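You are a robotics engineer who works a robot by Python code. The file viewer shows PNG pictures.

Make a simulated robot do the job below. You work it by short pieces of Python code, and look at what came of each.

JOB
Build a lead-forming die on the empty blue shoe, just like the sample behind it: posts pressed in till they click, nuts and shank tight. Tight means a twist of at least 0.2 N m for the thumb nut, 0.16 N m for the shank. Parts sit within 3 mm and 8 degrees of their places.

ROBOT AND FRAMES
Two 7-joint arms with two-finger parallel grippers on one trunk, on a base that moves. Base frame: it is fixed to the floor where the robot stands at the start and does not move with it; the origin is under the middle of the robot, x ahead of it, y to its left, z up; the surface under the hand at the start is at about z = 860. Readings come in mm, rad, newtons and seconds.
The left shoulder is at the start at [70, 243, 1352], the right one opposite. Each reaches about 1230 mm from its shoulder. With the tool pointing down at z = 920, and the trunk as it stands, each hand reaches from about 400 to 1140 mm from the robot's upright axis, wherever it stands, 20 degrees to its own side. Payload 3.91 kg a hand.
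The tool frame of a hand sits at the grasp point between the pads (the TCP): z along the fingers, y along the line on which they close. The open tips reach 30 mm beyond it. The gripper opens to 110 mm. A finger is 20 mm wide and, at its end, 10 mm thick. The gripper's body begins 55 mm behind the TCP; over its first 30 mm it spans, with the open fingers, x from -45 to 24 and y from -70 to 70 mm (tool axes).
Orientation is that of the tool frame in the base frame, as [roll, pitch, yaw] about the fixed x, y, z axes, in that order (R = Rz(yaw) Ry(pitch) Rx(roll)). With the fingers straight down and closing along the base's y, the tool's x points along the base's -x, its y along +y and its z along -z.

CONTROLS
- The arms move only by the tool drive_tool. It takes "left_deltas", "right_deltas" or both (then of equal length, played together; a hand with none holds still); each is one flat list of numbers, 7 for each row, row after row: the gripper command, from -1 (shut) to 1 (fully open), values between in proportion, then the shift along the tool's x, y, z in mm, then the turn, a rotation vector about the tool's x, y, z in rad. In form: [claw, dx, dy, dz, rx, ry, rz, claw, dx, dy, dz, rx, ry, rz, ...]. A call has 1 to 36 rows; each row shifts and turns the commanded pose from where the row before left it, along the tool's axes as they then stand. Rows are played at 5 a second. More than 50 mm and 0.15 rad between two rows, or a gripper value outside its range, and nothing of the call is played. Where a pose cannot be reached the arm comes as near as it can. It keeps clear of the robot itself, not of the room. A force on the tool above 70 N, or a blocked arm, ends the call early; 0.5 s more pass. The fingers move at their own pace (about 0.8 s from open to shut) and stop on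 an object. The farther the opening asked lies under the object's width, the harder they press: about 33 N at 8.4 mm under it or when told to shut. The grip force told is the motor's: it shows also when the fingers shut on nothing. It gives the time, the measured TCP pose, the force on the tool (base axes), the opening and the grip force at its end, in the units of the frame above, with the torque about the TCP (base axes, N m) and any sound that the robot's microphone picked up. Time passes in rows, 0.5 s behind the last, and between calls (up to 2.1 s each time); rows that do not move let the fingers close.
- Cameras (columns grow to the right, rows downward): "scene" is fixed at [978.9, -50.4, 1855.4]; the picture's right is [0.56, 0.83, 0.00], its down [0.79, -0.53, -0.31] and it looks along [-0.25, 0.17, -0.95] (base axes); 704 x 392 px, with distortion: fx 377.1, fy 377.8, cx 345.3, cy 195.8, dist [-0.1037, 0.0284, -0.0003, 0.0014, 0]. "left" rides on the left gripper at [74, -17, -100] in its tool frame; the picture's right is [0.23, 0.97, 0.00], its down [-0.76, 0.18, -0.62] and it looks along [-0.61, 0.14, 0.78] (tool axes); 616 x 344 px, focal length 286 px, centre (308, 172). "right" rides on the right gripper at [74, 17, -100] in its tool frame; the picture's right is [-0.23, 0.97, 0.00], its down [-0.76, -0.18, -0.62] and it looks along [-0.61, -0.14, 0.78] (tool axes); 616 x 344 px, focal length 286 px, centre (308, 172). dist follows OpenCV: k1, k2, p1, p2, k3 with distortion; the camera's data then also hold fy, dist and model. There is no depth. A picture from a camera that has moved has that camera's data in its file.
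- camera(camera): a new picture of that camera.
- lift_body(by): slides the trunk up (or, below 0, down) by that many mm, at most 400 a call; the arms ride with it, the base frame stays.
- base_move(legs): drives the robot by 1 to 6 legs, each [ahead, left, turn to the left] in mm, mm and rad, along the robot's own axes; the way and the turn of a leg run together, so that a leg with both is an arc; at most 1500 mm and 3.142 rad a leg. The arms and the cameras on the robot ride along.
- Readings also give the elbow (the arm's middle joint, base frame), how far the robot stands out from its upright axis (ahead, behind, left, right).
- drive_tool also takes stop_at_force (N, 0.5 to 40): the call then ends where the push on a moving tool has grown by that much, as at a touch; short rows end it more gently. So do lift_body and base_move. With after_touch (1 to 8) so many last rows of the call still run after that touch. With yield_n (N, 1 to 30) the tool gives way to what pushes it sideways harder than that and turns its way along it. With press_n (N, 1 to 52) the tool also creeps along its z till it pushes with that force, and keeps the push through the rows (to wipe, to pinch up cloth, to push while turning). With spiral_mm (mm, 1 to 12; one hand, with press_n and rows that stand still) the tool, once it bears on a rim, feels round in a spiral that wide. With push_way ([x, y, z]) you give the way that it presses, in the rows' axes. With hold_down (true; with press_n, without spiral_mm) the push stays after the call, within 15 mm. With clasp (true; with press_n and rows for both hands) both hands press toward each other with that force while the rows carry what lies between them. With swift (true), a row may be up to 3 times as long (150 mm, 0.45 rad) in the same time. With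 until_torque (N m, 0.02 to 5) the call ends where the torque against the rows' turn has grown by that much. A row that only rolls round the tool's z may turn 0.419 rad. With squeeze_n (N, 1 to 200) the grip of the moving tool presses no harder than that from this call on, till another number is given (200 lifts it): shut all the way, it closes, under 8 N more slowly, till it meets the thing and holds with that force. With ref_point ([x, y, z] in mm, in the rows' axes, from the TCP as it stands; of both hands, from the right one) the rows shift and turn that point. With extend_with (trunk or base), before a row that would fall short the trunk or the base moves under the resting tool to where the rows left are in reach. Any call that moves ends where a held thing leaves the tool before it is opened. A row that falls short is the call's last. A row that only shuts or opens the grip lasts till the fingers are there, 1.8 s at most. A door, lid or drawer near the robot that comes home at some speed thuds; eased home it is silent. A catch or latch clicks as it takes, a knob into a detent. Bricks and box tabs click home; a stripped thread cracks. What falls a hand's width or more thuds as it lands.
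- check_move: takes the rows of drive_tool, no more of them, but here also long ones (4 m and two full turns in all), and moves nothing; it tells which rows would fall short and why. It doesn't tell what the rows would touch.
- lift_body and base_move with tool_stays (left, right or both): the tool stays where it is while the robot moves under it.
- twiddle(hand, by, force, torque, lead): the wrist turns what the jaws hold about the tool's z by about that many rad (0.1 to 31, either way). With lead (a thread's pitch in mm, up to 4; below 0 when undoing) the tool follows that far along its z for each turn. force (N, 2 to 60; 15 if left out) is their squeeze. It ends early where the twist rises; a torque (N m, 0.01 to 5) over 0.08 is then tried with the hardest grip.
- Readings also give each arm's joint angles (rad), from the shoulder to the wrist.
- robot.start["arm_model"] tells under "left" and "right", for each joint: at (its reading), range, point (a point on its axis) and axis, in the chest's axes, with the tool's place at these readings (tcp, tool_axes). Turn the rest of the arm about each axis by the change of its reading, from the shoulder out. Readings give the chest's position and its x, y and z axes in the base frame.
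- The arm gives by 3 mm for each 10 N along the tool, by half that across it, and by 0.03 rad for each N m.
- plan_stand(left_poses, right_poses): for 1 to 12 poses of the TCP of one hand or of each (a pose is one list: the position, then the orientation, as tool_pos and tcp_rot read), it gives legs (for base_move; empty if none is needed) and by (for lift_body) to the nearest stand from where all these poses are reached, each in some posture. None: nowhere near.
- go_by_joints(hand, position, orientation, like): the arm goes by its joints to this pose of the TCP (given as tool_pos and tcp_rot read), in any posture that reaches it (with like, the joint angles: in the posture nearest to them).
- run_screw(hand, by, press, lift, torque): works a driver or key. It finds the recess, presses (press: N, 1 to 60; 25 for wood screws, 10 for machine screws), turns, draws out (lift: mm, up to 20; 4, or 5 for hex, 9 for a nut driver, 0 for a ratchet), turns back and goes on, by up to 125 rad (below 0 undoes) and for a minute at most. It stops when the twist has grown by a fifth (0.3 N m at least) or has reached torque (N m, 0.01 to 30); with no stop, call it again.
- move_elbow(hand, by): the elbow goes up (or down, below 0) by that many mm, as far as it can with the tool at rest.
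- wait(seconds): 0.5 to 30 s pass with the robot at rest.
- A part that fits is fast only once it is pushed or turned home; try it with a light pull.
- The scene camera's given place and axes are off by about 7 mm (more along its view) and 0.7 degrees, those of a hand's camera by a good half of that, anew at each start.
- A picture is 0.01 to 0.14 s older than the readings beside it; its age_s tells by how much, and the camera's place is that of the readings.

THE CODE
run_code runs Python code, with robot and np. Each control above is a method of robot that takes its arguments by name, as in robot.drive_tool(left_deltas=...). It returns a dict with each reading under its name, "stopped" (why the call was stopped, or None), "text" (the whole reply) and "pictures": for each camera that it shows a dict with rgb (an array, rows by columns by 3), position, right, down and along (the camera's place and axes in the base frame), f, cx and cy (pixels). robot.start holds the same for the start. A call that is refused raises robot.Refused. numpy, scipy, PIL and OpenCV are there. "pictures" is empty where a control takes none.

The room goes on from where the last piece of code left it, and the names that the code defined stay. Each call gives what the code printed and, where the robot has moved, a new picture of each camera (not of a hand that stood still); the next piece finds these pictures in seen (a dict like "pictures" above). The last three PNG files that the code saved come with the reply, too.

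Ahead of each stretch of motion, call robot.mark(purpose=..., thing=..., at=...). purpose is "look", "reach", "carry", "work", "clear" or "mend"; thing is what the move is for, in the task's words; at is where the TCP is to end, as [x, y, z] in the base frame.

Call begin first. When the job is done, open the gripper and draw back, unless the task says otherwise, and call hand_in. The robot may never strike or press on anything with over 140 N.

Request:
begin()

```text
The code runs in /workdir/runs/start0.
clock: 0.0
left_tool_pos: [515.3, 379.9, 999.4]
left_tcp_rot: [3.138, 0.002, 3.141]
left_ft_force: [-0.5, 0.0, -0.1]
left_moment: [0.02, 0.0, -0.02]
left_width: 109.8
left_grip_force: 0.1
left_joint angles: [2.068, -0.41, 2.515, 2.327, 1.723, 0.744, 1.381]
left_elbow: [526.5, 46.4, 1565.8]
right_tool_pos: [640.4, -33.1, 1122.5]
right_tcp_rot: [3.139, 0.0, 3.141]
right_ft_force: [0.2, 0.4, -0.7]
right_moment: [-0.03, 0.01, 0.0]
right_width: 109.8
right_grip_force: 0.1
right_joint angles: [1.169, 0.555, -1.176, 2.066, -1.808, 1.876, -1.735]
right_elbow: [515.5, -499.0, 1178.2]
trunk travel left (down, up): [-797.0, 143.0]
robot x, y, heading: [2.7, -0.6, -0.0]
stands out: [692.0, 270.0, 450.0, 589.0]
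chest position: [12.9, -2.1, 1350.1]
chest axes: [[1.0, 0.0, -0.0097], [0.0, 1.0, 0.0013], [0.0097, -0.0013, 1.0]]
at 0 s; pictures: scene, right, left
```

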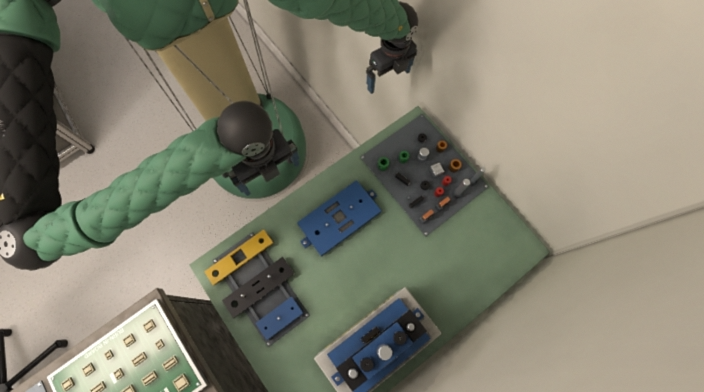

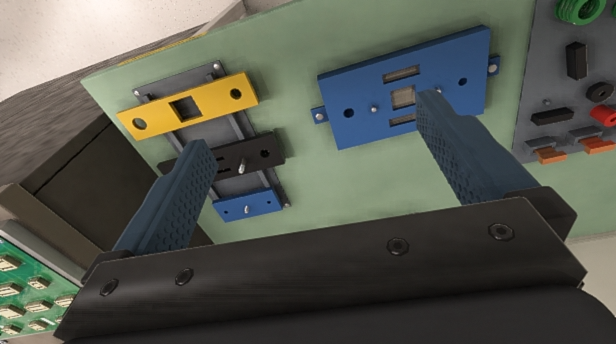

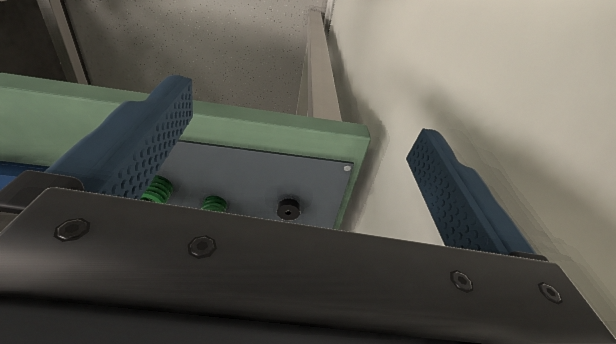

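```python
from PIL import Image
import cv2, os
print(robot.start.keys())
print(robot.start['text'])
for k,v in robot.start['pictures'].items():
    print(k,{a:b for a,b in v.items() if a!='rgb'})
print(robot.start['arm_model'])
def crop(p,box,s,name):
    im=Image.fromarray(p['rgb']).crop(box)
    im=im.resize((int(im.width*s),int(im.height*s)),Image.LANCZOS)
    im.save(name)
P=robot.start['pictures']
crop(P['scene'],(350,95,500,245),7,'a.png')
crop(P['scene'],(300,275,450,392),8,'b.png')
crop(P['scene'],(190,165,400,355),5,'c.png')
print(os.listdir('.'))
```

```text
dict_keys(['stopped', 'text', 'clock', 'left_tool_pos', 'left_tcp_rot', 'left_ft_force', 'left_moment', 'left_width', 'left_grip_force', 'left_joint angles', 'left_elbow', 'right_tool_pos', 'right_tcp_rot', 'right_ft_force', 'right_moment', 'right_width', 'right_grip_force', 'right_joint angles', 'right_elbow', 'trunk travel left (down, up)', 'robot x, y, heading', 'stands out', 'chest position', 'chest axes', 'pictures', 'arm_model'])
clock: 0.0
left_tool_pos: [515.3, 379.9, 999.4]
left_tcp_rot: [3.138, 0.002, 3.141]
left_ft_force: [-0.5, 0.0, -0.1]
left_moment: [0.02, 0.0, -0.02]
left_width: 109.8
left_grip_force: 0.1
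left_joint angles: [2.068, -0.41, 2.515, 2.327, 1.723, 0.744, 1.381]
left_elbow: [526.5, 46.4, 1565.8]
right_tool_pos: [640.4, -33.1, 1122.5]
right_tcp_rot: [3.139, 0.0, 3.141]
right_ft_force: [0.2, 0.4, -0.7]
right_moment: [-0.03, 0.01, 0.0]
right_width: 109.8
right_grip_force: 0.1
right_joint angles: [1.169, 0.555, -1.176, 2.066, -1.808, 1.876, -1.735]
right_elbow: [515.5, -499.0, 1178.2]
trunk travel left (down, up): [-797.0, 143.0]
robot x, y, heading: [2.7, -0.6, -0.0]
stands out: [692.0, 270.0, 450.0, 589.0]
chest position: [12.9, -2.1, 1350.1]
chest axes: [[1.0, 0.0, -0.0097], [0.0, 1.0, 0.0013], [0.0097, -0.0013, 1.0]]
scene {'position': array([ 978.9,  -50.4, 1855.4]), 'right': array([0.5564, 0.8309, 0.    ]), 'down': array([ 0.7913, -0.5299, -0.3052]), 'along': array([-0.2536,  0.1698, -0.9523]), 'f': 377.1, 'cx': 345.3, 'cy': 195.8, 'fy': 377.8, 'dist': array([-0.1037,  0.0284, -0.0003,  0.0014,  0.    ]), 'model': 'radial', 'age_s': 0.036}
right {'position': array([ 567.2,  -15.8, 1223.5]), 'right': array([ 2.259e-01,  9.742e-01, -2.000e-04]), 'down': array([ 0.7626, -0.1768,  0.6222]), 'along': array([ 0.6061, -0.1408, -0.7828]), 'f': 286.2, 'cx': 308.0, 'cy': 172.0, 'age_s': 0.041}
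left {'position': array([ 441.5,  362.8, 1100.4]), 'right': array([-0.2253,  0.9743,  0.0012]), 'down': array([0.7625, 0.1755, 0.6228]), 'along': array([ 0.6065,  0.1413, -0.7824]), 'f': 286.2, 'cx': 308.0, 'cy': 172.0, 'age_s': 0.026}
{'left': {'at': [2.06804, -0.40998, 2.51519, 2.326, 1.72194, 0.74351, 1.37986], 'range': [[-1.15192, 2.96706], [-0.40143, 2.56563], [-2.56563, 2.56563], [0.03491, 2.51327], [-2.86234, 2.86234], [-2.00713, 2.00713], [-3.00197, 3.00197]], 'point': [[56.9, 157.7, 1.1], [56.9, 244.3, 1.0], [187.0, 179.7, 73.3], [512.7, 48.9, 220.0], [531.3, 157.9, 98.8], [492.5, 383.2, -152.1], [493.5, 383.1, -207.1]], 'axis': [[0.0, -1.0, 0.0013], [-0.4855, 0.0012, 0.8742], [-0.8017, 0.3981, -0.4458], [-0.0023, 0.7439, 0.6683], [0.1143, -0.6637, 0.7392], [-0.9818, -0.1892, -0.018], [-0.0186, 0.0013, 0.9998]], 'slides': [False, False, False, False, False, False, False], 'tcp': [496.0, 382.9, -342.1], 'tool_axes': [[-0.9998, 0.0005, -0.0186], [0.0005, 1.0, -0.0012], [0.0186, -0.0013, -0.9998]]}, 'right': {'at': [1.16867, 0.55449, -1.1767, 2.06664, -1.80746, 1.87623, -1.73521], 'range': [[-1.15192, 2.96706], [-0.40143, 2.56563], [-2.56563, 2.56563], [0.03491, 2.51327], [-2.86234, 2.86234], [-2.00713, 2.00713], [-3.00197, 3.00197]], 'point': [[56.9, -154.1, 1.5], [56.9, -240.7, 1.6], [184.3, -326.2, -51.0], [503.8, -496.6, -167.6], [564.1, -349.5, -126.9], [615.1, -30.0, -24.4], [616.2, -30.1, -79.4]], 'axis': [[0.0, -1.0, 0.0013], [-0.3824, -0.0012, -0.924], [0.7855, -0.527, -0.3244], [0.1662, -0.3253, 0.9309], [0.1505, 0.9413, 0.302], [-0.9863, 0.1637, -0.0186], [0.0186, -0.0016, -0.9998]], 'slides': [False, False, False, False, False, False, False], 'tcp': [618.7, -30.3, -214.4], 'tool_axes': [[-0.9998, -0.0001, -0.0186], [0.0, 1.0, -0.0016], [0.0186, -0.0016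, -0.9998]]}}
['now.json', '.link', '.new', 'a.png', '.mark', 'c.png', '.shown', 'printed.txt', 'pics', 'b.png']
at 0 s; pictures: a.png, b.png, c.png
```

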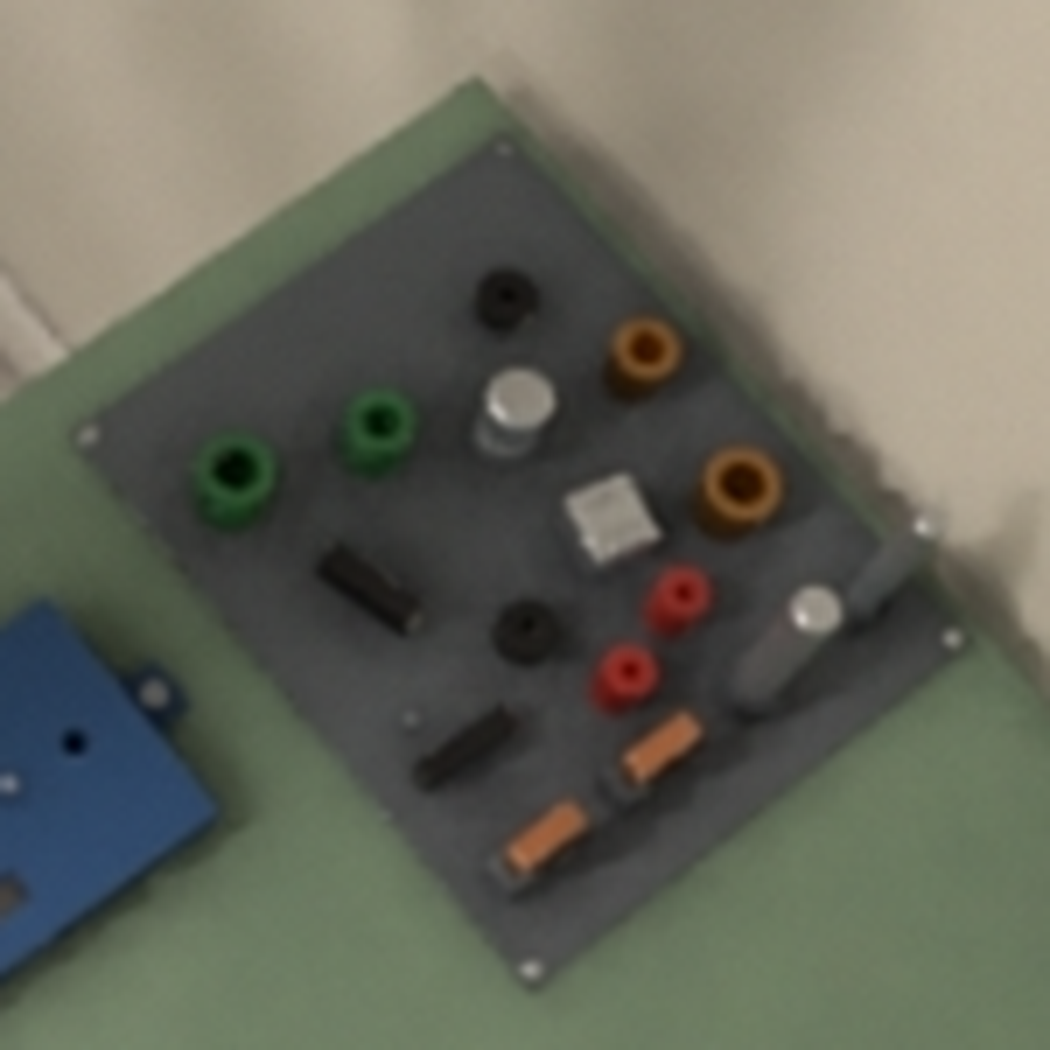

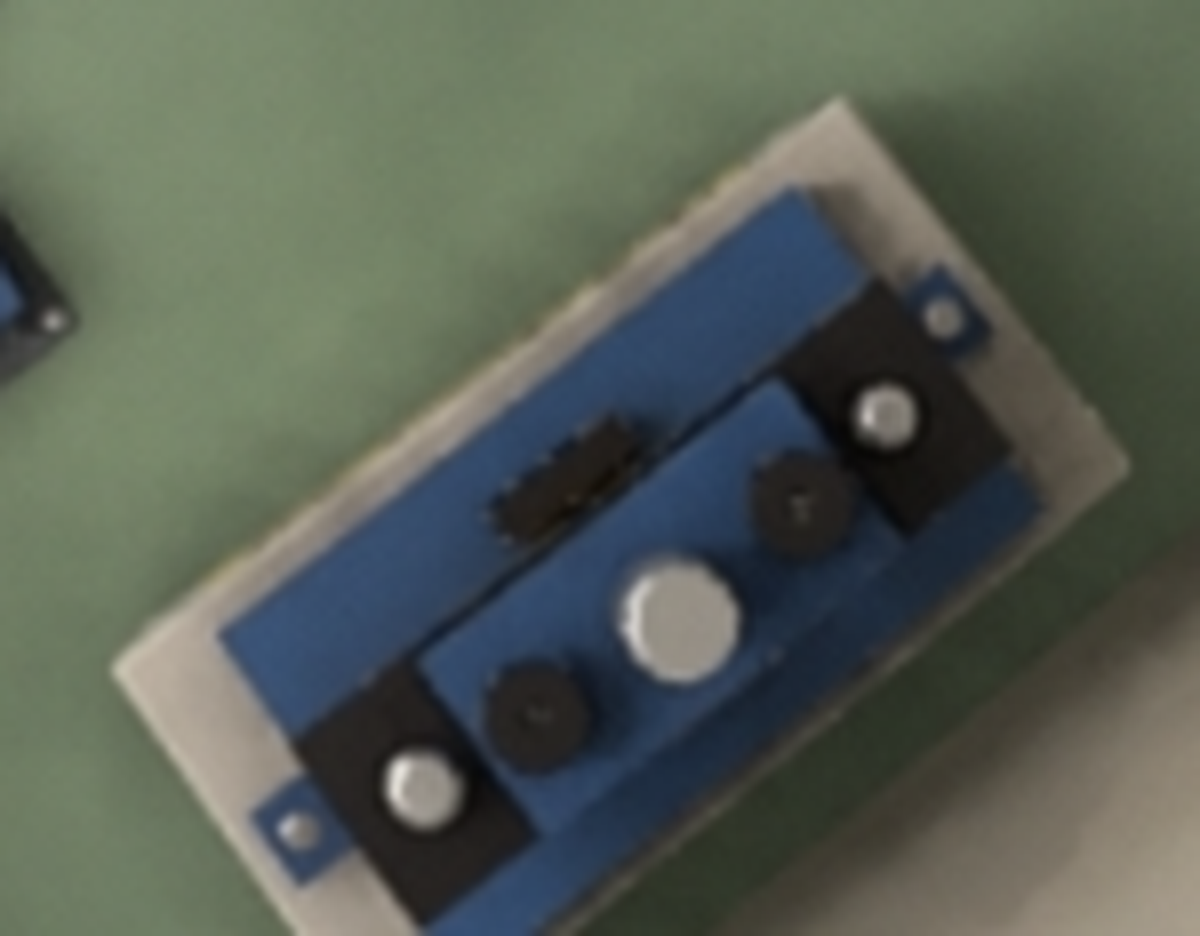

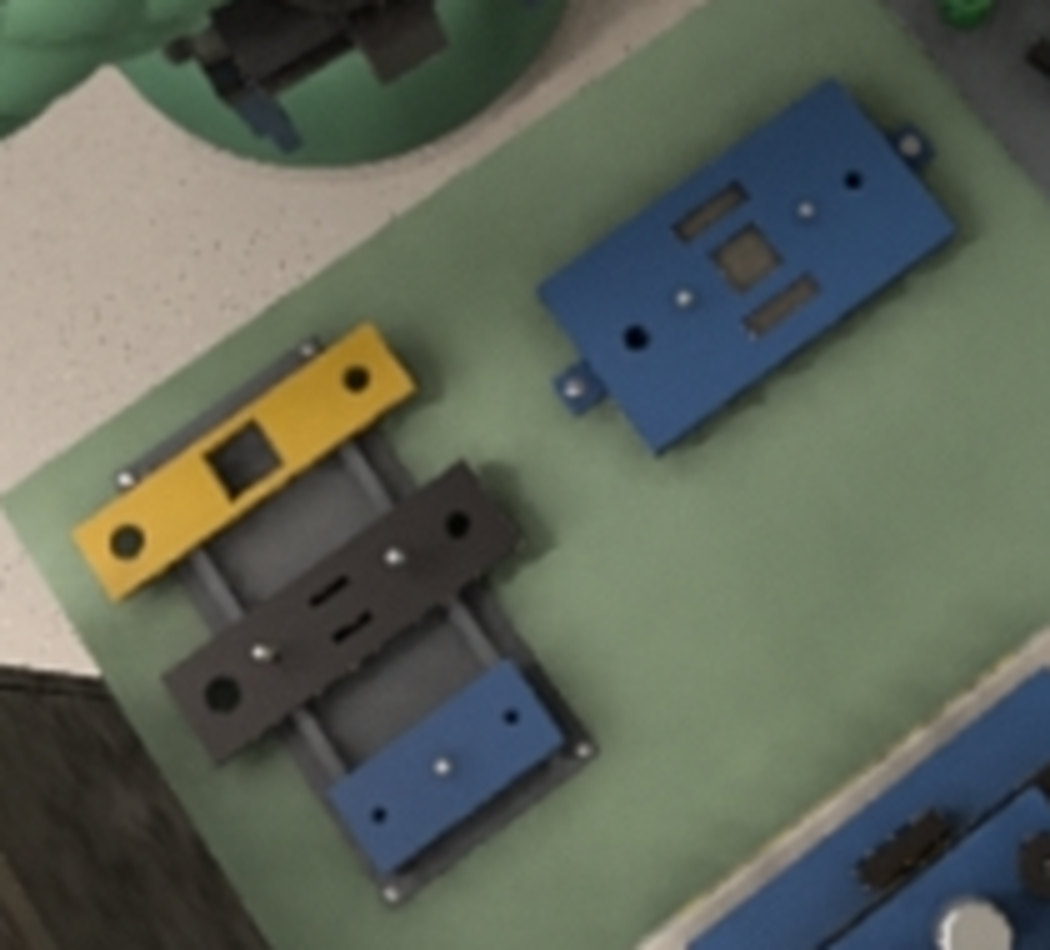

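```python
from scipy.spatial.transform import Rotation as Rot
def ray(p,u,v):
    if 'dist' in p:
        K=np.array([[p['f'],0,p['cx']],[0,p['fy'],p['cy']],[0,0,1]])
        x,y=cv2.undistortPoints(np.array([[[u,v]]],float),K,np.array(p['dist']))[0,0]
    else:
        x=(u-p['cx'])/p['f'];y=(v-p['cy'])/p['f']
    d=x*np.array(p['right'])+y*np.array(p['down'])+np.array(p['along'])
    return np.array(p['position']),d/np.linalg.norm(d)
def onz(p,u,v,z):
    o,d=ray(p,u,v); return o+d*(z-o[2])/d[2]
def proj(p,X):
    X=np.atleast_2d(np.array(X,float))-p['position']
    c=np.stack([X@p['right'],X@p['down'],X@p['along']],1)
    x=c[:,0]/c[:,2];y=c[:,1]/c[:,2]
    if 'dist' in p:
        k1,k2,p1,p2,k3=p['dist'];r2=x*x+y*y
        s=1+k1*r2+k2*r2*r2+k3*r2**3
        xd=x*s+2*p1*x*y+p2*(r2+2*x*x);yd=y*s+p1*(r2+2*y*y)+2*p2*x*y
        return np.stack([p['f']*xd+p['cx'],p['fy']*yd+p['cy']],1)
    return np.stack([p['f']*x+p['cx'],p['f']*y+p['cy']],1)
def tri(obs):
    A=np.zeros((3,3));b=np.zeros(3)
    for p,u,v in obs:
        o,d=ray(p,u,v);M=np.eye(3)-np.outer(d,d);A+=M;b+=M@o
    X=np.linalg.solve(A,b)
    return X,[np.round(proj(p,X)[0]-[u,v],1) for p,u,v in obs]
S0=P['scene'];R0=P['right'];L0=P['left']
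crop(R0,(300,0,616,180),4.5,'a.png')
crop(R0,(100,40,310,240),5,'b.png')
def cs(x,y,box,s): return box[0]+x/s-0.5,box[1]+y/s-0.5
for n,(a,b) in dict(holeR=((636,338),(348.5,113)),holeL=((853,181),(463,82)),pinR=((684,298),(374,108)),earR=((574,387),(319,117)),earL=((910,146),(492.5,68)),yelR=((127,542),(139,123)),yelL=((356,379),(236,93.5))).items():
    u,v=cs(*a,(190,165),5)
    print(n,tri([(S0,u,v),(R0,*b)]))
for n,(x,y) in dict(spr1=(235,470),spr2=(380,422),nut1=(505,295),nut2=(527,627),shank=(520,398),bush1=(646,348),bush2=(742,483),anvil=(612,518),red1=(683,592),red2=(628,668),post1=(815,610),post2=(923,525),rail1=(370,588),rail2=(467,748),bl1=(662,747),bl2=(546,838),c1=(88,436),c2=(504,149),c3=(952,638),c4=(531,969)).items():
    print(n,onz(S0,*cs(x,y,(350,95),7),880).round(0))
for n,(x,y) in dict(shank=(680,620),pR=(423,790),pL=(885,415),c1=(113,668),c2=(840,98),c3=(1130,463)).items():
    print(n,onz(S0,*cs(x,y,(300,275),8),900).round(0),onz(S0,*cs(x,y,(300,275),8),1000).round(0))
```

```text
holeR (array([757.00990245,   1.59082844, 864.28273869]), [array([-1.3,  0.8]), array([ 3. , -0.5])])
holeL (array([748.87606672, 151.27555054, 858.87941319]), [array([-0.5,  0.6]), array([ 1.8, -0.7])])
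pinR (array([754.41713124,  35.15170489, 869.52608134]), [array([-1.1,  0.8]), array([ 2.7, -0.6])])
earR (array([758.67637722, -40.03584349, 855.40153316]), [array([-1.4,  0.7]), array([ 2.8, -0.3])])
earL (array([745.91376802, 193.74813799, 842.82444938]), [array([-0.3,  0.4]), array([ 1.3, -0.5])])
yelR (array([ 701.83175153, -277.78432112,  878.55934923]), [array([-1.6, -0.2]), array([3.4, 0.7])])
yelL (array([ 693.40107778, -135.04673393,  873.819578  ]), [array([-1.8,  0.3]), array([3.7, 0.3])])
spr1 [695. 267. 880.]
spr2 [710. 328. 880.]
nut1 [693. 405. 880.]
nut2 [813. 324. 880.]
shank [733. 382. 880.]
bush1 [744. 439. 880.]
bush2 [813. 434. 880.]
anvil [795. 381. 880.]
red1 [836. 385. 880.]
red2 [849. 347. 880.]
post1 [871. 425. 880.]
post2 [868. 485. 880.]
rail1 [765. 282. 880.]
rail2 [839. 274. 880.]
bl1 [881. 338. 880.]
bl2 [885. 278. 880.]
c1 [650. 227. 880.]
c2 [639. 447. 880.]
c3 [911. 463. 880.]
c4 [923. 242. 880.]
shank [1101.  -20.  900.] [1089.  -23. 1000.]
pR [1098. -111.  900.] [1086. -104. 1000.]
pL [1088.   66.  900.] [1077.   53. 1000.]
c1 [1019. -168.  900.] [1015. -156. 1000.]
c2 [1004.  110.  900.] [1001.   93. 1000.]
c3 [1142.  119.  900.] [1125.  101. 1000.]
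at 0 s; pictures: a.png, b.png
```

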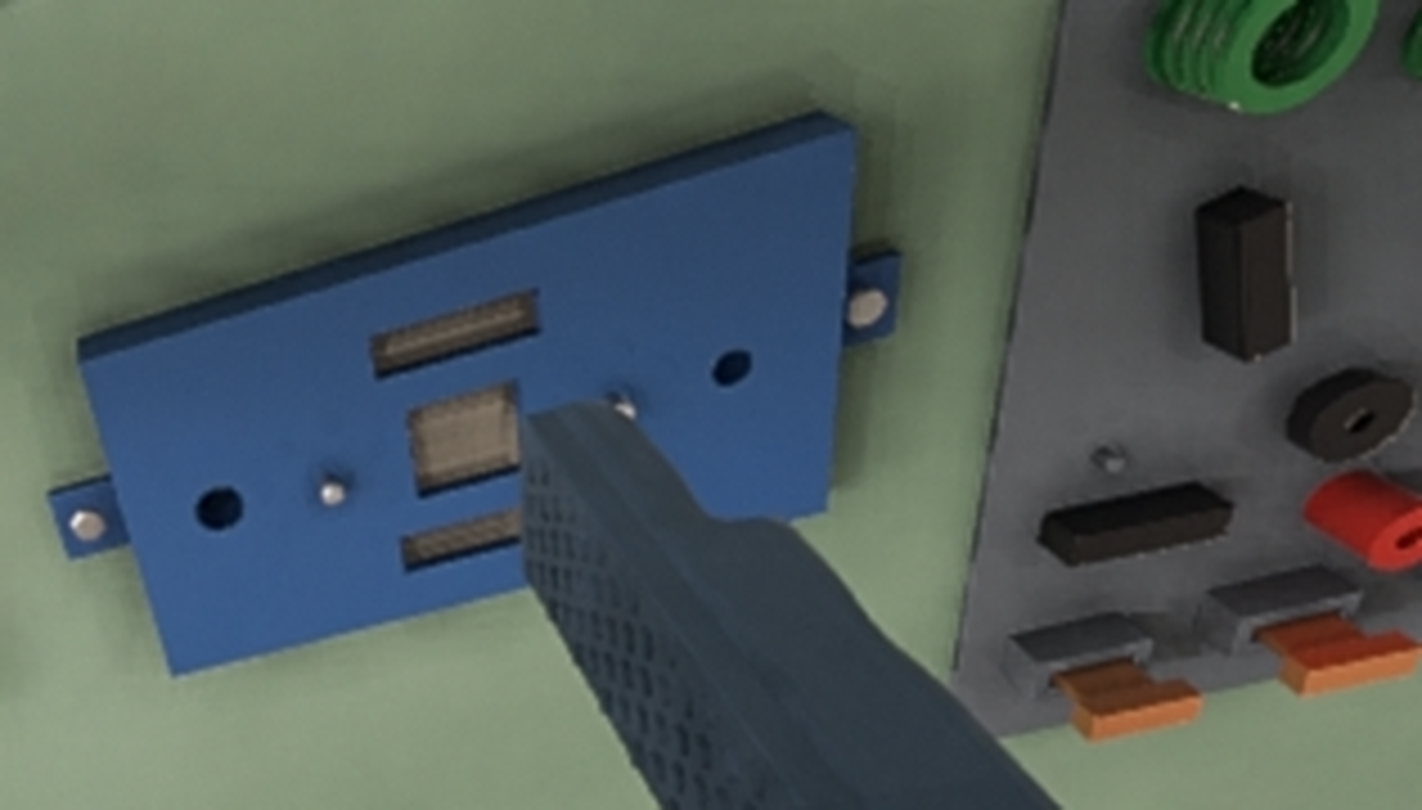

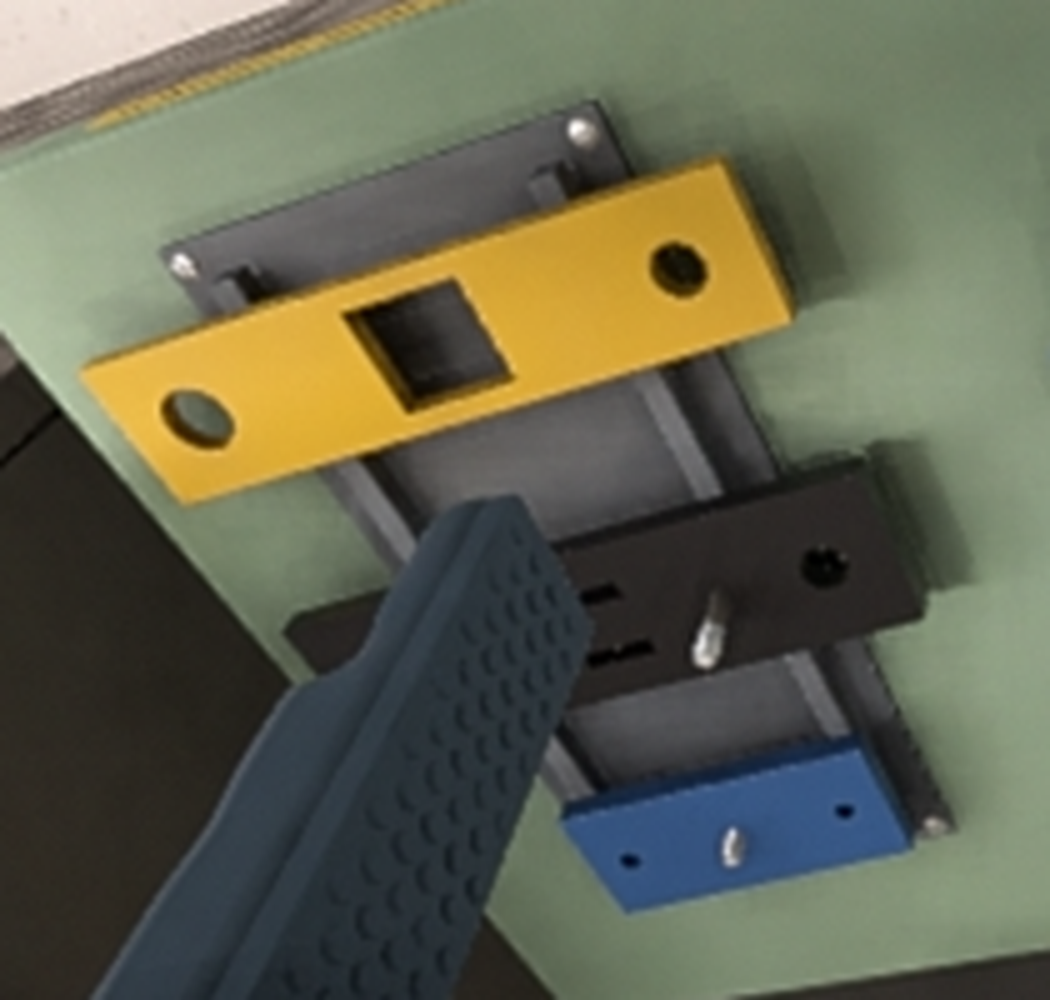

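```python
for z in (860,900,940,980):
    a=onz(S0,*cs(298,830,(300,275),8),z);b=onz(S0,*cs(942,320,(300,275),8),z)
    print(z,a.round(),b.round(),np.linalg.norm(a-b).round())
for z in (850,860,870):
    a=onz(S0,*cs(574,387,(190,165),5),z);b=onz(S0,*cs(910,146,(190,165),5),z)
    print('shoe',z,a.round(),b.round(),np.linalg.norm(a-b).round())
    a=onz(R0,319,117,z);b=onz(R0,492.5,68,z)
    print('shoe R',z,a.round(),b.round(),np.linalg.norm(a-b).round())
for uv in [(418,106),(552,254),(191,264),(265,390),(420,391)]: print('table',uv,onz(S0,*uv,850).round())
for uv in [(275,48),(358,146),(270,57),(352,150)]: print('floor',onz(S0,*uv,0).round())
# room corner
o,d1=ray(S0,556,254);o,d2=ray(S0,703,205)
print(d1/np.linalg.norm(d1[:2]),d2/np.linalg.norm(d2[:2]))
for uv in [(368,128),(0,74),(347,168),(289,209),(214,204)]: print('L',uv,onz(L0,*uv,850).round())
print(tri([(S0,418,106),(L0,369,137)]),tri([(S0,*cs(504,149,(350,95),7)),(L0,347,168)]))
for uv in [(328,30),(330,60),(320,8)]: print('Lfloor',uv,onz(L0,*uv,0).round())
crop(S0,(0,0,704,392),2.4,'a.png');crop(L0,(0,0,616,344),2.4,'b.png')
```

```text
860 [1092. -151.  860.] [1079.  103.  860.] 255.0
900 [1087. -147.  900.] [1075.   97.  900.] 244.0
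940 [1083. -143.  940.] [1071.   91.  940.] 234.0
980 [1078. -139.  980.] [1067.   84.  980.] 224.0
shoe 850 [758. -36. 850.] [747. 193. 850.] 230.0
shoe R 850 [761. -45. 850.] [743. 188. 850.] 234.0
shoe 860 [760. -36. 860.] [749. 191. 860.] 227.0
shoe R 860 [756. -44. 860.] [738. 183. 860.] 227.0
shoe 870 [762. -36. 870.] [752. 189. 870.] 225.0
shoe R 870 [751. -43. 870.] [733. 177. 870.] 221.0
table (418, 106) [596. 474. 850.]
table (552, 254) [1166.  507.  850.]
table (191, 264) [ 640. -325.  850.]
table (265, 390) [1019. -316.  850.]
table (420, 391) [1.233e+03 1.000e+00 8.500e+02]
floor [-529.  448.    0.]
floor [289. 494.   0.]
floor [-489.  390.    0.]
floor [290. 454.   0.]
[ 0.32387813  0.94609881 -1.67730773] [ 0.31758222  0.94823074 -0.90520167]
L (368, 128) [568. 454. 850.]
L (0, 74) [589. 120. 850.]
L (347, 168) [620. 449. 850.]
L (289, 209) [698. 398. 850.]
L (214, 204) [710. 307. 850.]
(array([589.31860452, 473.45033545, 833.17458786]), [array([-2.3,  1.4]), array([6.5, 3.8])]) (array([626.72785818, 457.24077541, 845.11359324]), [array([-1.9,  1.1]), array([5., 3.])])
Lfloor (328, 30) [656. 486.   0.]
Lfloor (330, 60) [753. 521.   0.]
Lfloor (320, 8) [596. 442.   0.]
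at 0 s; pictures: a.png, b.png
```

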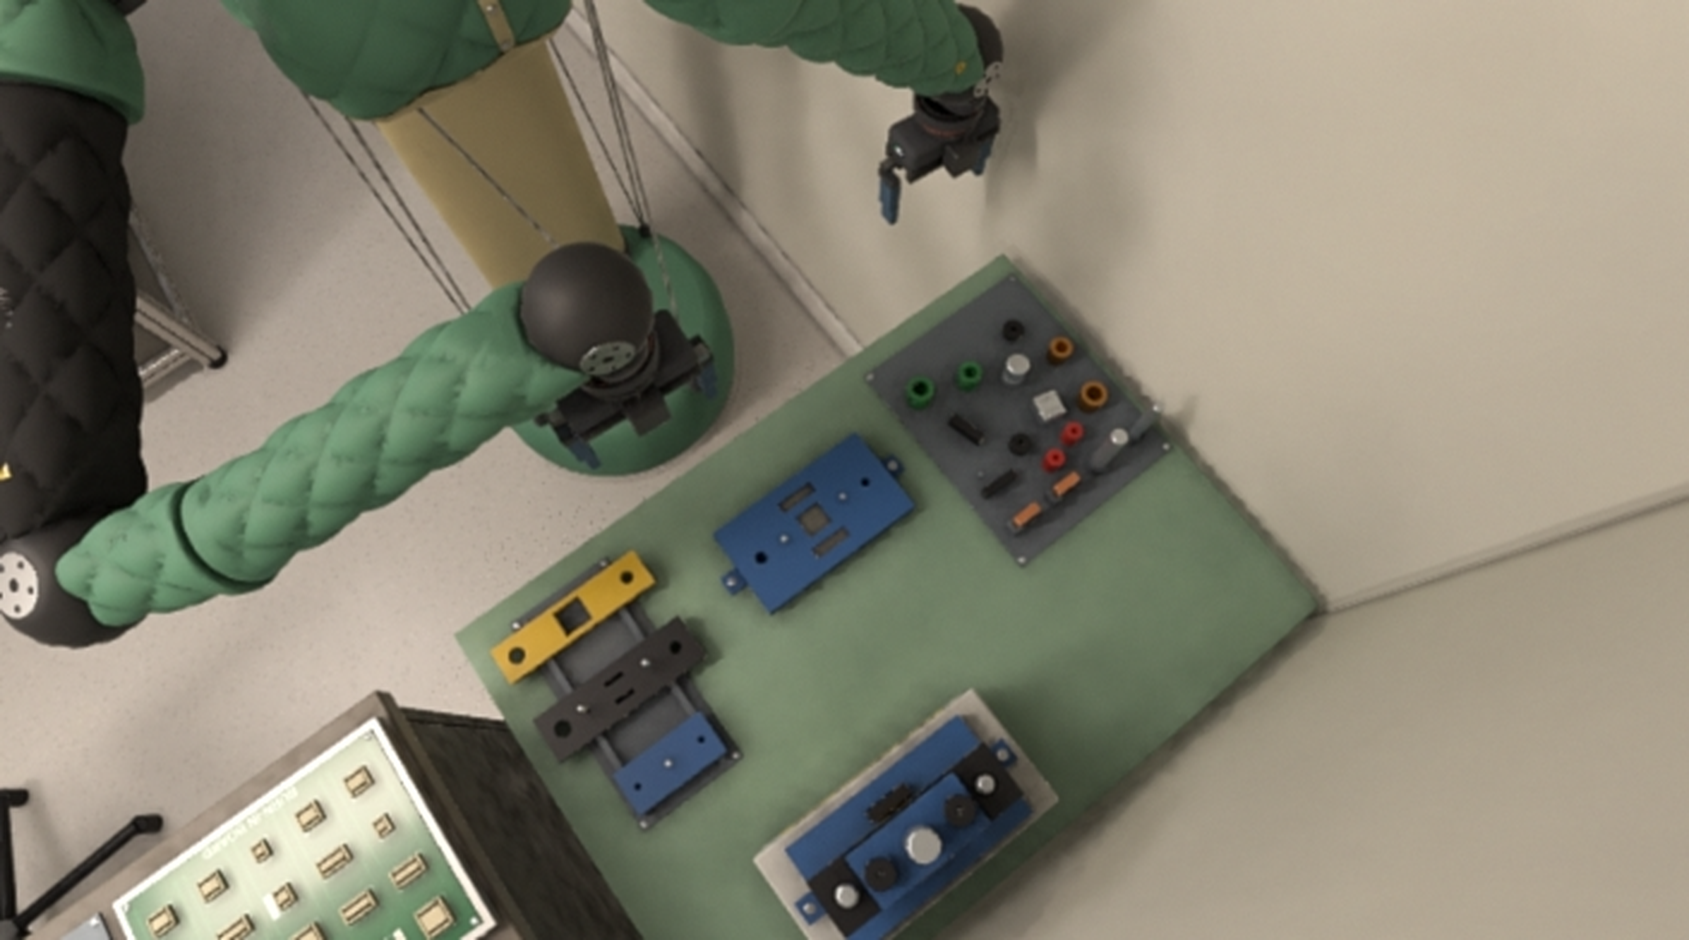

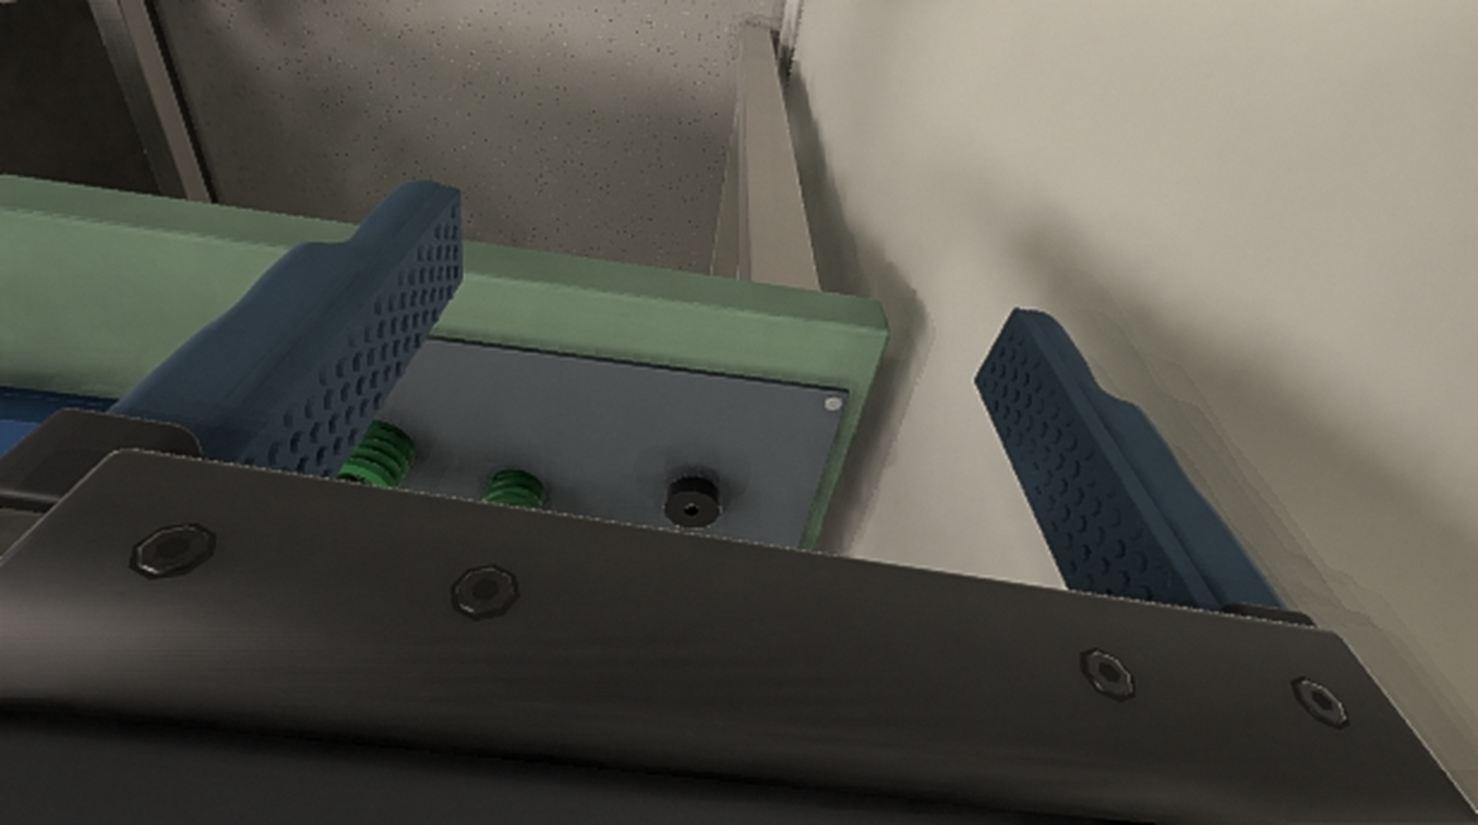

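```python
from scipy.spatial.transform import Slerp
import pickle, time
def R_of(rpy): return Rot.from_euler('xyz',rpy)
DOWN=R_of([np.pi,0,np.pi])
def ori(yaw=0,pitch=0,roll=0):
    # degrees; yaw about base z; pitch>0 swings the fingertips toward +x (before yaw); roll>0 swings them toward +y
    return Rot.from_euler('z',yaw,degrees=True)*Rot.from_euler('x',roll,degrees=True)*Rot.from_euler('y',-pitch,degrees=True)*DOWN
last=robot.start
cmd={h:[np.array(last[h+'_tool_pos'],float),R_of(last[h+'_tcp_rot'])] for h in('left','right')}
grip={'left':1.0,'right':1.0}
PICS={'S0':S0,'R0':dict(R0,hand='right',tp=np.array(last['right_tool_pos']),tr=np.array(last['right_tcp_rot']),w=109.8),'L0':dict(L0,hand='left',tp=np.array(last['left_tool_pos']),tr=np.array(last['left_tcp_rot']),w=109.8)}
def meas(h,r=None):
    r=r or last
    return np.array(r[h+'_tool_pos'],float),R_of(r[h+'_tcp_rot'])
def g_of(w): return float(np.clip(w/55.0-1,-1,1))
def path(p0,R0_,g0,wps,step=38,astep=0.125,blend=25,ease=True,n=None):
    # wps: list of (pos, Rot or None, grip or None); rounded corners, eased ends
    Ps=[np.array(p0,float)];Rs=[R0_];Gs=[g0]
    for w in wps:
        Ps.append(np.array(w[0],float));Rs.append(w[1] if len(w)>1 and w[1] is not None else Rs[-1]);Gs.append(w[2] if len(w)>2 and w[2] is not None else Gs[-1])
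    cost=[max(np.linalg.norm(Ps[i+1]-Ps[i])/step,(Rs[i].inv()*Rs[i+1]).magnitude()/astep,1e-3) for i in range(len(wps))]
    T=np.r_[0,np.cumsum(cost)]
    sl=Slerp(T,Rot.concatenate(Rs));Ps=np.array(Ps)
    tot=T[-1]
    if n is None: n=int(np.ceil(tot+(1.4 if ease else 0)-1e-6))
    n=max(n,1)
    w=np.ones(n)
    if ease and n>=3: w[0]=0.55;w[-1]=0.35;w[-2]=0.75 if n>3 else 1
    ts=np.cumsum(w)/w.sum()*tot
    def pos(t):
        p=np.array([np.interp(t,T,Ps[:,k]) for k in range(3)])
        for i in range(1,len(T)-1):
            l0=np.linalg.norm(Ps[i]-Ps[i-1]);l1=np.linalg.norm(Ps[i+1]-Ps[i])
            b=min(blend,l0/2,l1/2)
            if b<1: continue
            ta=T[i]-b/l0*cost[i-1];tb=T[i]+b/l1*cost[i]
            if ta<t<tb:
                s=0.5*(t-ta)/(T[i]-ta) if t<T[i] else 0.5+0.5*(t-T[i])/(tb-T[i])
                A=Ps[i]+(Ps[i-1]-Ps[i])*b/l0;B=Ps[i]+(Ps[i+1]-Ps[i])*b/l1
                return (1-s)**2*A+2*s*(1-s)*Ps[i]+s*s*B
        return p
    return [(pos(min(t,tot)),sl(min(t,tot)),float(np.interp(t,T,Gs))) for t in ts]
def rows_of(p0,Rr,poses):
    out=[];p=p0;R=Rr
    for q,Q,g in poses:
        out+= [g]+list(R.inv().apply(q-p))+list((R.inv()*Q).as_rotvec());p=q;R=Q
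    return [float(x) for x in out]
def show(r,hs=('left','right')):
    for h in hs:
        p,R=meas(h,r);e=(R*DOWN.inv()).as_euler('xyz',degrees=True)
        print(h,'pos',p,'rel.rot',e.round(2),'F',r[h+'_ft_force'],'M',r[h+'_moment'],'w',r[h+'_width'],'gf',r[h+'_grip_force'],'elb',r[h+'_elbow'],'q',r[h+'_joint angles'])
    known=('clock','left_','right_','trunk','robot x','stands out','chest')
    print('t',r['clock'],'chest',r.get('chest position'),'stopped:',r['stopped'],'|',' / '.join(l for l in r['text'].split('\n') if not l.startswith(known)))
def drive(plans,sync=False,quiet=False,**kw):
    global last
    n=max(len(v) for v in plans.values());args={};pm={}
    for h,ps in plans.items():
        ps=list(ps)+[ps[-1]]*(n-len(ps));plans[h]=ps
        args[h+'_deltas']=rows_of(cmd[h][0],cmd[h][1],ps)
    r=robot.drive_tool(**args,**kw);last=r
    for h,ps in plans.items():
        grip[h]=ps[-1][2];p,R=meas(h)
        if not quiet: print(h,'err vs cmd',(p-ps[-1][0]).round(2),np.degrees((R*ps[-1][1].inv()).as_rotvec()).round(2))
        cmd[h]=[p,R] if (r['stopped'] or sync) else [ps[-1][0].copy(),ps[-1][1]]
    if not quiet: show(r,tuple(plans))
    return r
def plan(h,wps,**k): return path(cmd[h][0],cmd[h][1],grip[h],wps,**k)
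def check(h,ps):
    r=robot.check_move(**{h+'_deltas':rows_of(cmd[h][0],cmd[h][1],ps)});print(len(ps),'rows:',r['text'])
def snap(cam,name):
    r=robot.camera(camera=cam);p=dict(r['pictures'][cam])
    if cam!='scene':
        rr=r if cam+'_tool_pos' in r else last
        p.update(hand=cam,tp=np.array(rr[cam+'_tool_pos']),tr=np.array(rr[cam+'_tcp_rot']),w=rr[cam+'_width'])
    PICS[name]=p;return p
ps=plan('right',[([955,-35,1040],ori(8,56))])
check('right',ps)
r=robot.camera(camera='right');print(r.keys(),r['text'])
```

```text
10 rows: every row is in reach
dict_keys(['stopped', 'text', 'taken', 'pictures']) taken
at 0 s; pictures: scene
```

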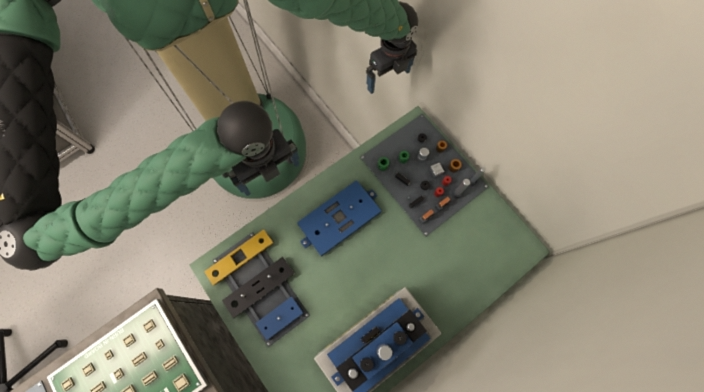

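```python
tgt=[950,-25,1035]
robot.mark(purpose='look',thing='the sample die',at=tgt)
r=drive({'right':plan('right',[(tgt,ori(10,56))])})
p=snap('right','R1')
im=Image.fromarray(p['rgb']).rotate(180);im.resize((616*3,344*3),Image.LANCZOS).save('a.png')
```

```text
right err vs cmd [-0.1  1.7  1.2] [-0.08  0.18  0.16]
right pos [ 949.9  -23.3 1036.2] rel.rot [ -0.09 -55.81  10.23] F [0.0, 0.1, 0.1] M [-0.02, 0.0, 0.0] w 109.8 gf 0.1 elb [521.1, -476.9, 1162.6] q [1.164, 0.515, -1.386, 1.639, -2.794, 1.038, -1.979]
t 3.2 chest [13.4, -2.7, 1350.1] stopped: None | right joints allow a turn about the tool's z of: [5.236, -2.094]
at 3 s; pictures: scene, right, a.png
```

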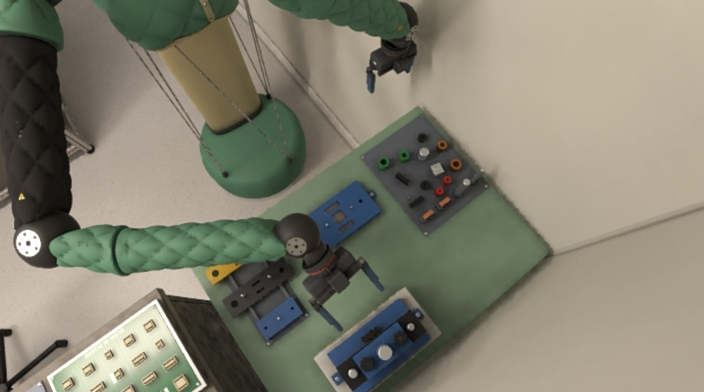

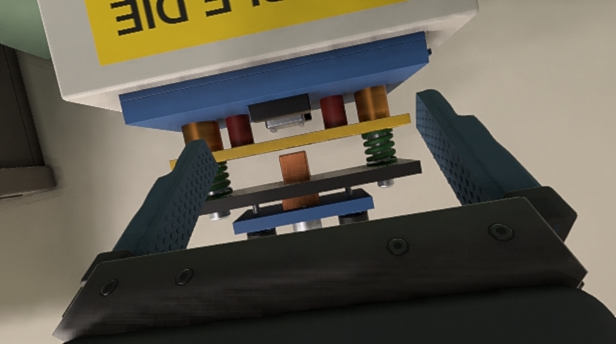

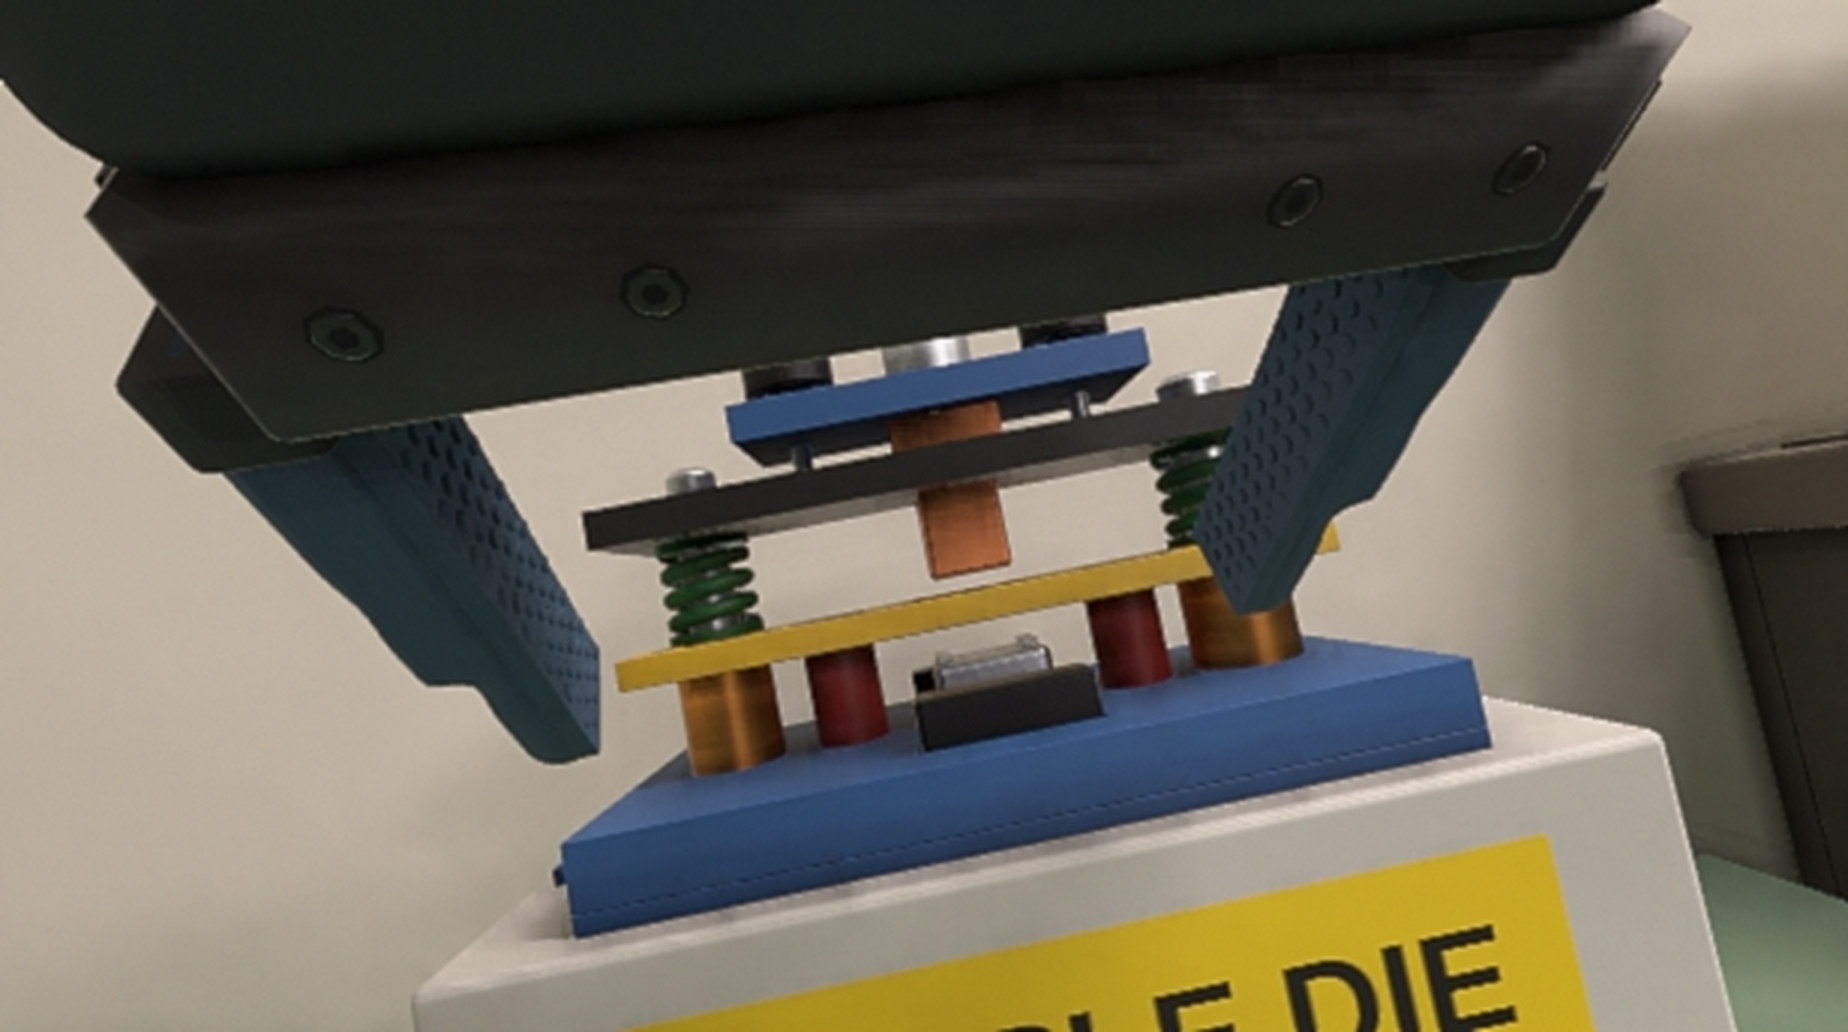

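```python
def avg(cam,name,n=6):
    p=snap(cam,name);acc=p['rgb'].astype(float)
    for i in range(n-1): acc+=robot.camera(camera=cam)['pictures'][cam]['rgb']
    p['rgb']=np.clip(acc/n+0.5,0,255).astype(np.uint8);return p
def rect(p,O,U,V,ur,vr,s,grid=10,gamma=1.0,lab=True):
    us=np.arange(ur[0],ur[1],np.sign(ur[1]-ur[0])/s);vs=np.arange(vr[0],vr[1],np.sign(vr[1]-vr[0])/s)
    X=np.array(O,float)+us[None,:,None]*np.array(U,float)+vs[:,None,None]*np.array(V,float)
    uv=proj(p,X.reshape(-1,3)).reshape(len(vs),len(us),2).astype(np.float32)
    im=cv2.remap(p['rgb'],uv[...,0],uv[...,1],cv2.INTER_CUBIC)
    im=(255*(im/255.)**gamma).astype(np.uint8)
    if grid:
        ov=im.copy()
        for u in np.arange(np.ceil(min(ur)/grid)*grid,max(ur),grid):
            x=int(round(abs(u-ur[0])*s));cv2.line(ov,(x,0),(x,len(vs)),(0,255,255),1)
        for v in np.arange(np.ceil(min(vr)/grid)*grid,max(vr),grid):
            y=int(round(abs(v-vr[0])*s));cv2.line(ov,(0,y),(len(us),y),(0,255,255),1)
        im=cv2.addWeighted(ov,0.25,im,0.75,0)
        if lab:
            k=grid if grid*s>38 else 2*grid
            for u in np.arange(np.ceil(min(ur)/k)*k,max(ur),k): cv2.putText(im,'%g'%u,(int(abs(u-ur[0])*s)+2,12),0,0.42,(255,255,0),1,cv2.LINE_AA)
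            for v in np.arange(np.ceil(min(vr)/k)*k,max(vr),k): cv2.putText(im,'%g'%v,(2,int(abs(v-vr[0])*s)-2),0,0.42,(255,255,0),1,cv2.LINE_AA)
    return im
def top(p,z,xr,yr,s,**k):
    # plan view: up = +x, left = +y
    return rect(p,[0,0,z],[0,1,0],[1,0,0],(yr[1],yr[0]),(xr[1],xr[0]),s,**k)
def save(im,n): Image.fromarray(im).save(n)
R1=avg('right','R1');S1=avg('scene','S1')
print({a:b for a,b in R1.items() if a!='rgb'})
def rr(x,y): return 616-x/3-0.5,344-y/3-0.5
print(tri([(S0,*cs(885,415,(300,275),8)),(R1,*rr(690,472))]),tri([(S0,*cs(423,790,(300,275),8)),(R1,*rr(1186,377))]))
print(tri([(S0,*cs(220,635,(300,275),8)),(R1,*rr(1471,660))]),tri([(S0,*cs(797,185,(300,275),8)),(R1,*rr(562,846))]))
a=np.radians(3.2);U=[-np.sin(a),np.cos(a),0]
save(rect(R1,[1070,-25,0],U,[0,0,1],(115,-115),(1110,940),7,gamma=0.7),'a.png')
crop(R1,(230,85,360,235),9,'b.png')
im=Image.open('b.png').rotate(180);im=Image.fromarray((255*(np.array(im)/255.)**0.65).astype(np.uint8));im.save('b.png')
save(top(S1,860,(610,940),(200,500),4,gamma=0.7),'c.png')
```

```text
{'position': array([ 824.3,  -28.5, 1031.5]), 'right': array([-0.0474,  0.9812,  0.1872]), 'down': array([-0.0553, -0.1897,  0.9803]), 'along': array([0.9974, 0.0361, 0.0632]), 'f': 286.2, 'cx': 308.0, 'cy': 172.0, 'age_s': 0.029, 'hand': 'right', 'tp': array([ 949.9,  -23.3, 1036.2]), 'tr': array([-3.14 ,  0.974, -2.963]), 'w': 109.8}
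(array([1068.5067019 ,   44.50448567, 1071.93169739]), [array([-0.1,  0.1]), array([ 0.3, -0. ])]) (array([1076.28703948, -101.16102648, 1072.27622863]), [array([-0.7,  0.3]), array([ 1.7, -0.5])])
(array([1022.27611257, -131.34425827,  989.16907775]), [array([-1.5,  0.2]), array([ 5.8, -0.8])]) (array([1014.16441897,   71.08169596,  986.51092276]), [array([-0.1,  0.2]), array([ 0.7, -0.1])])
at 3 s; pictures: a.png, b.png, c.png
```

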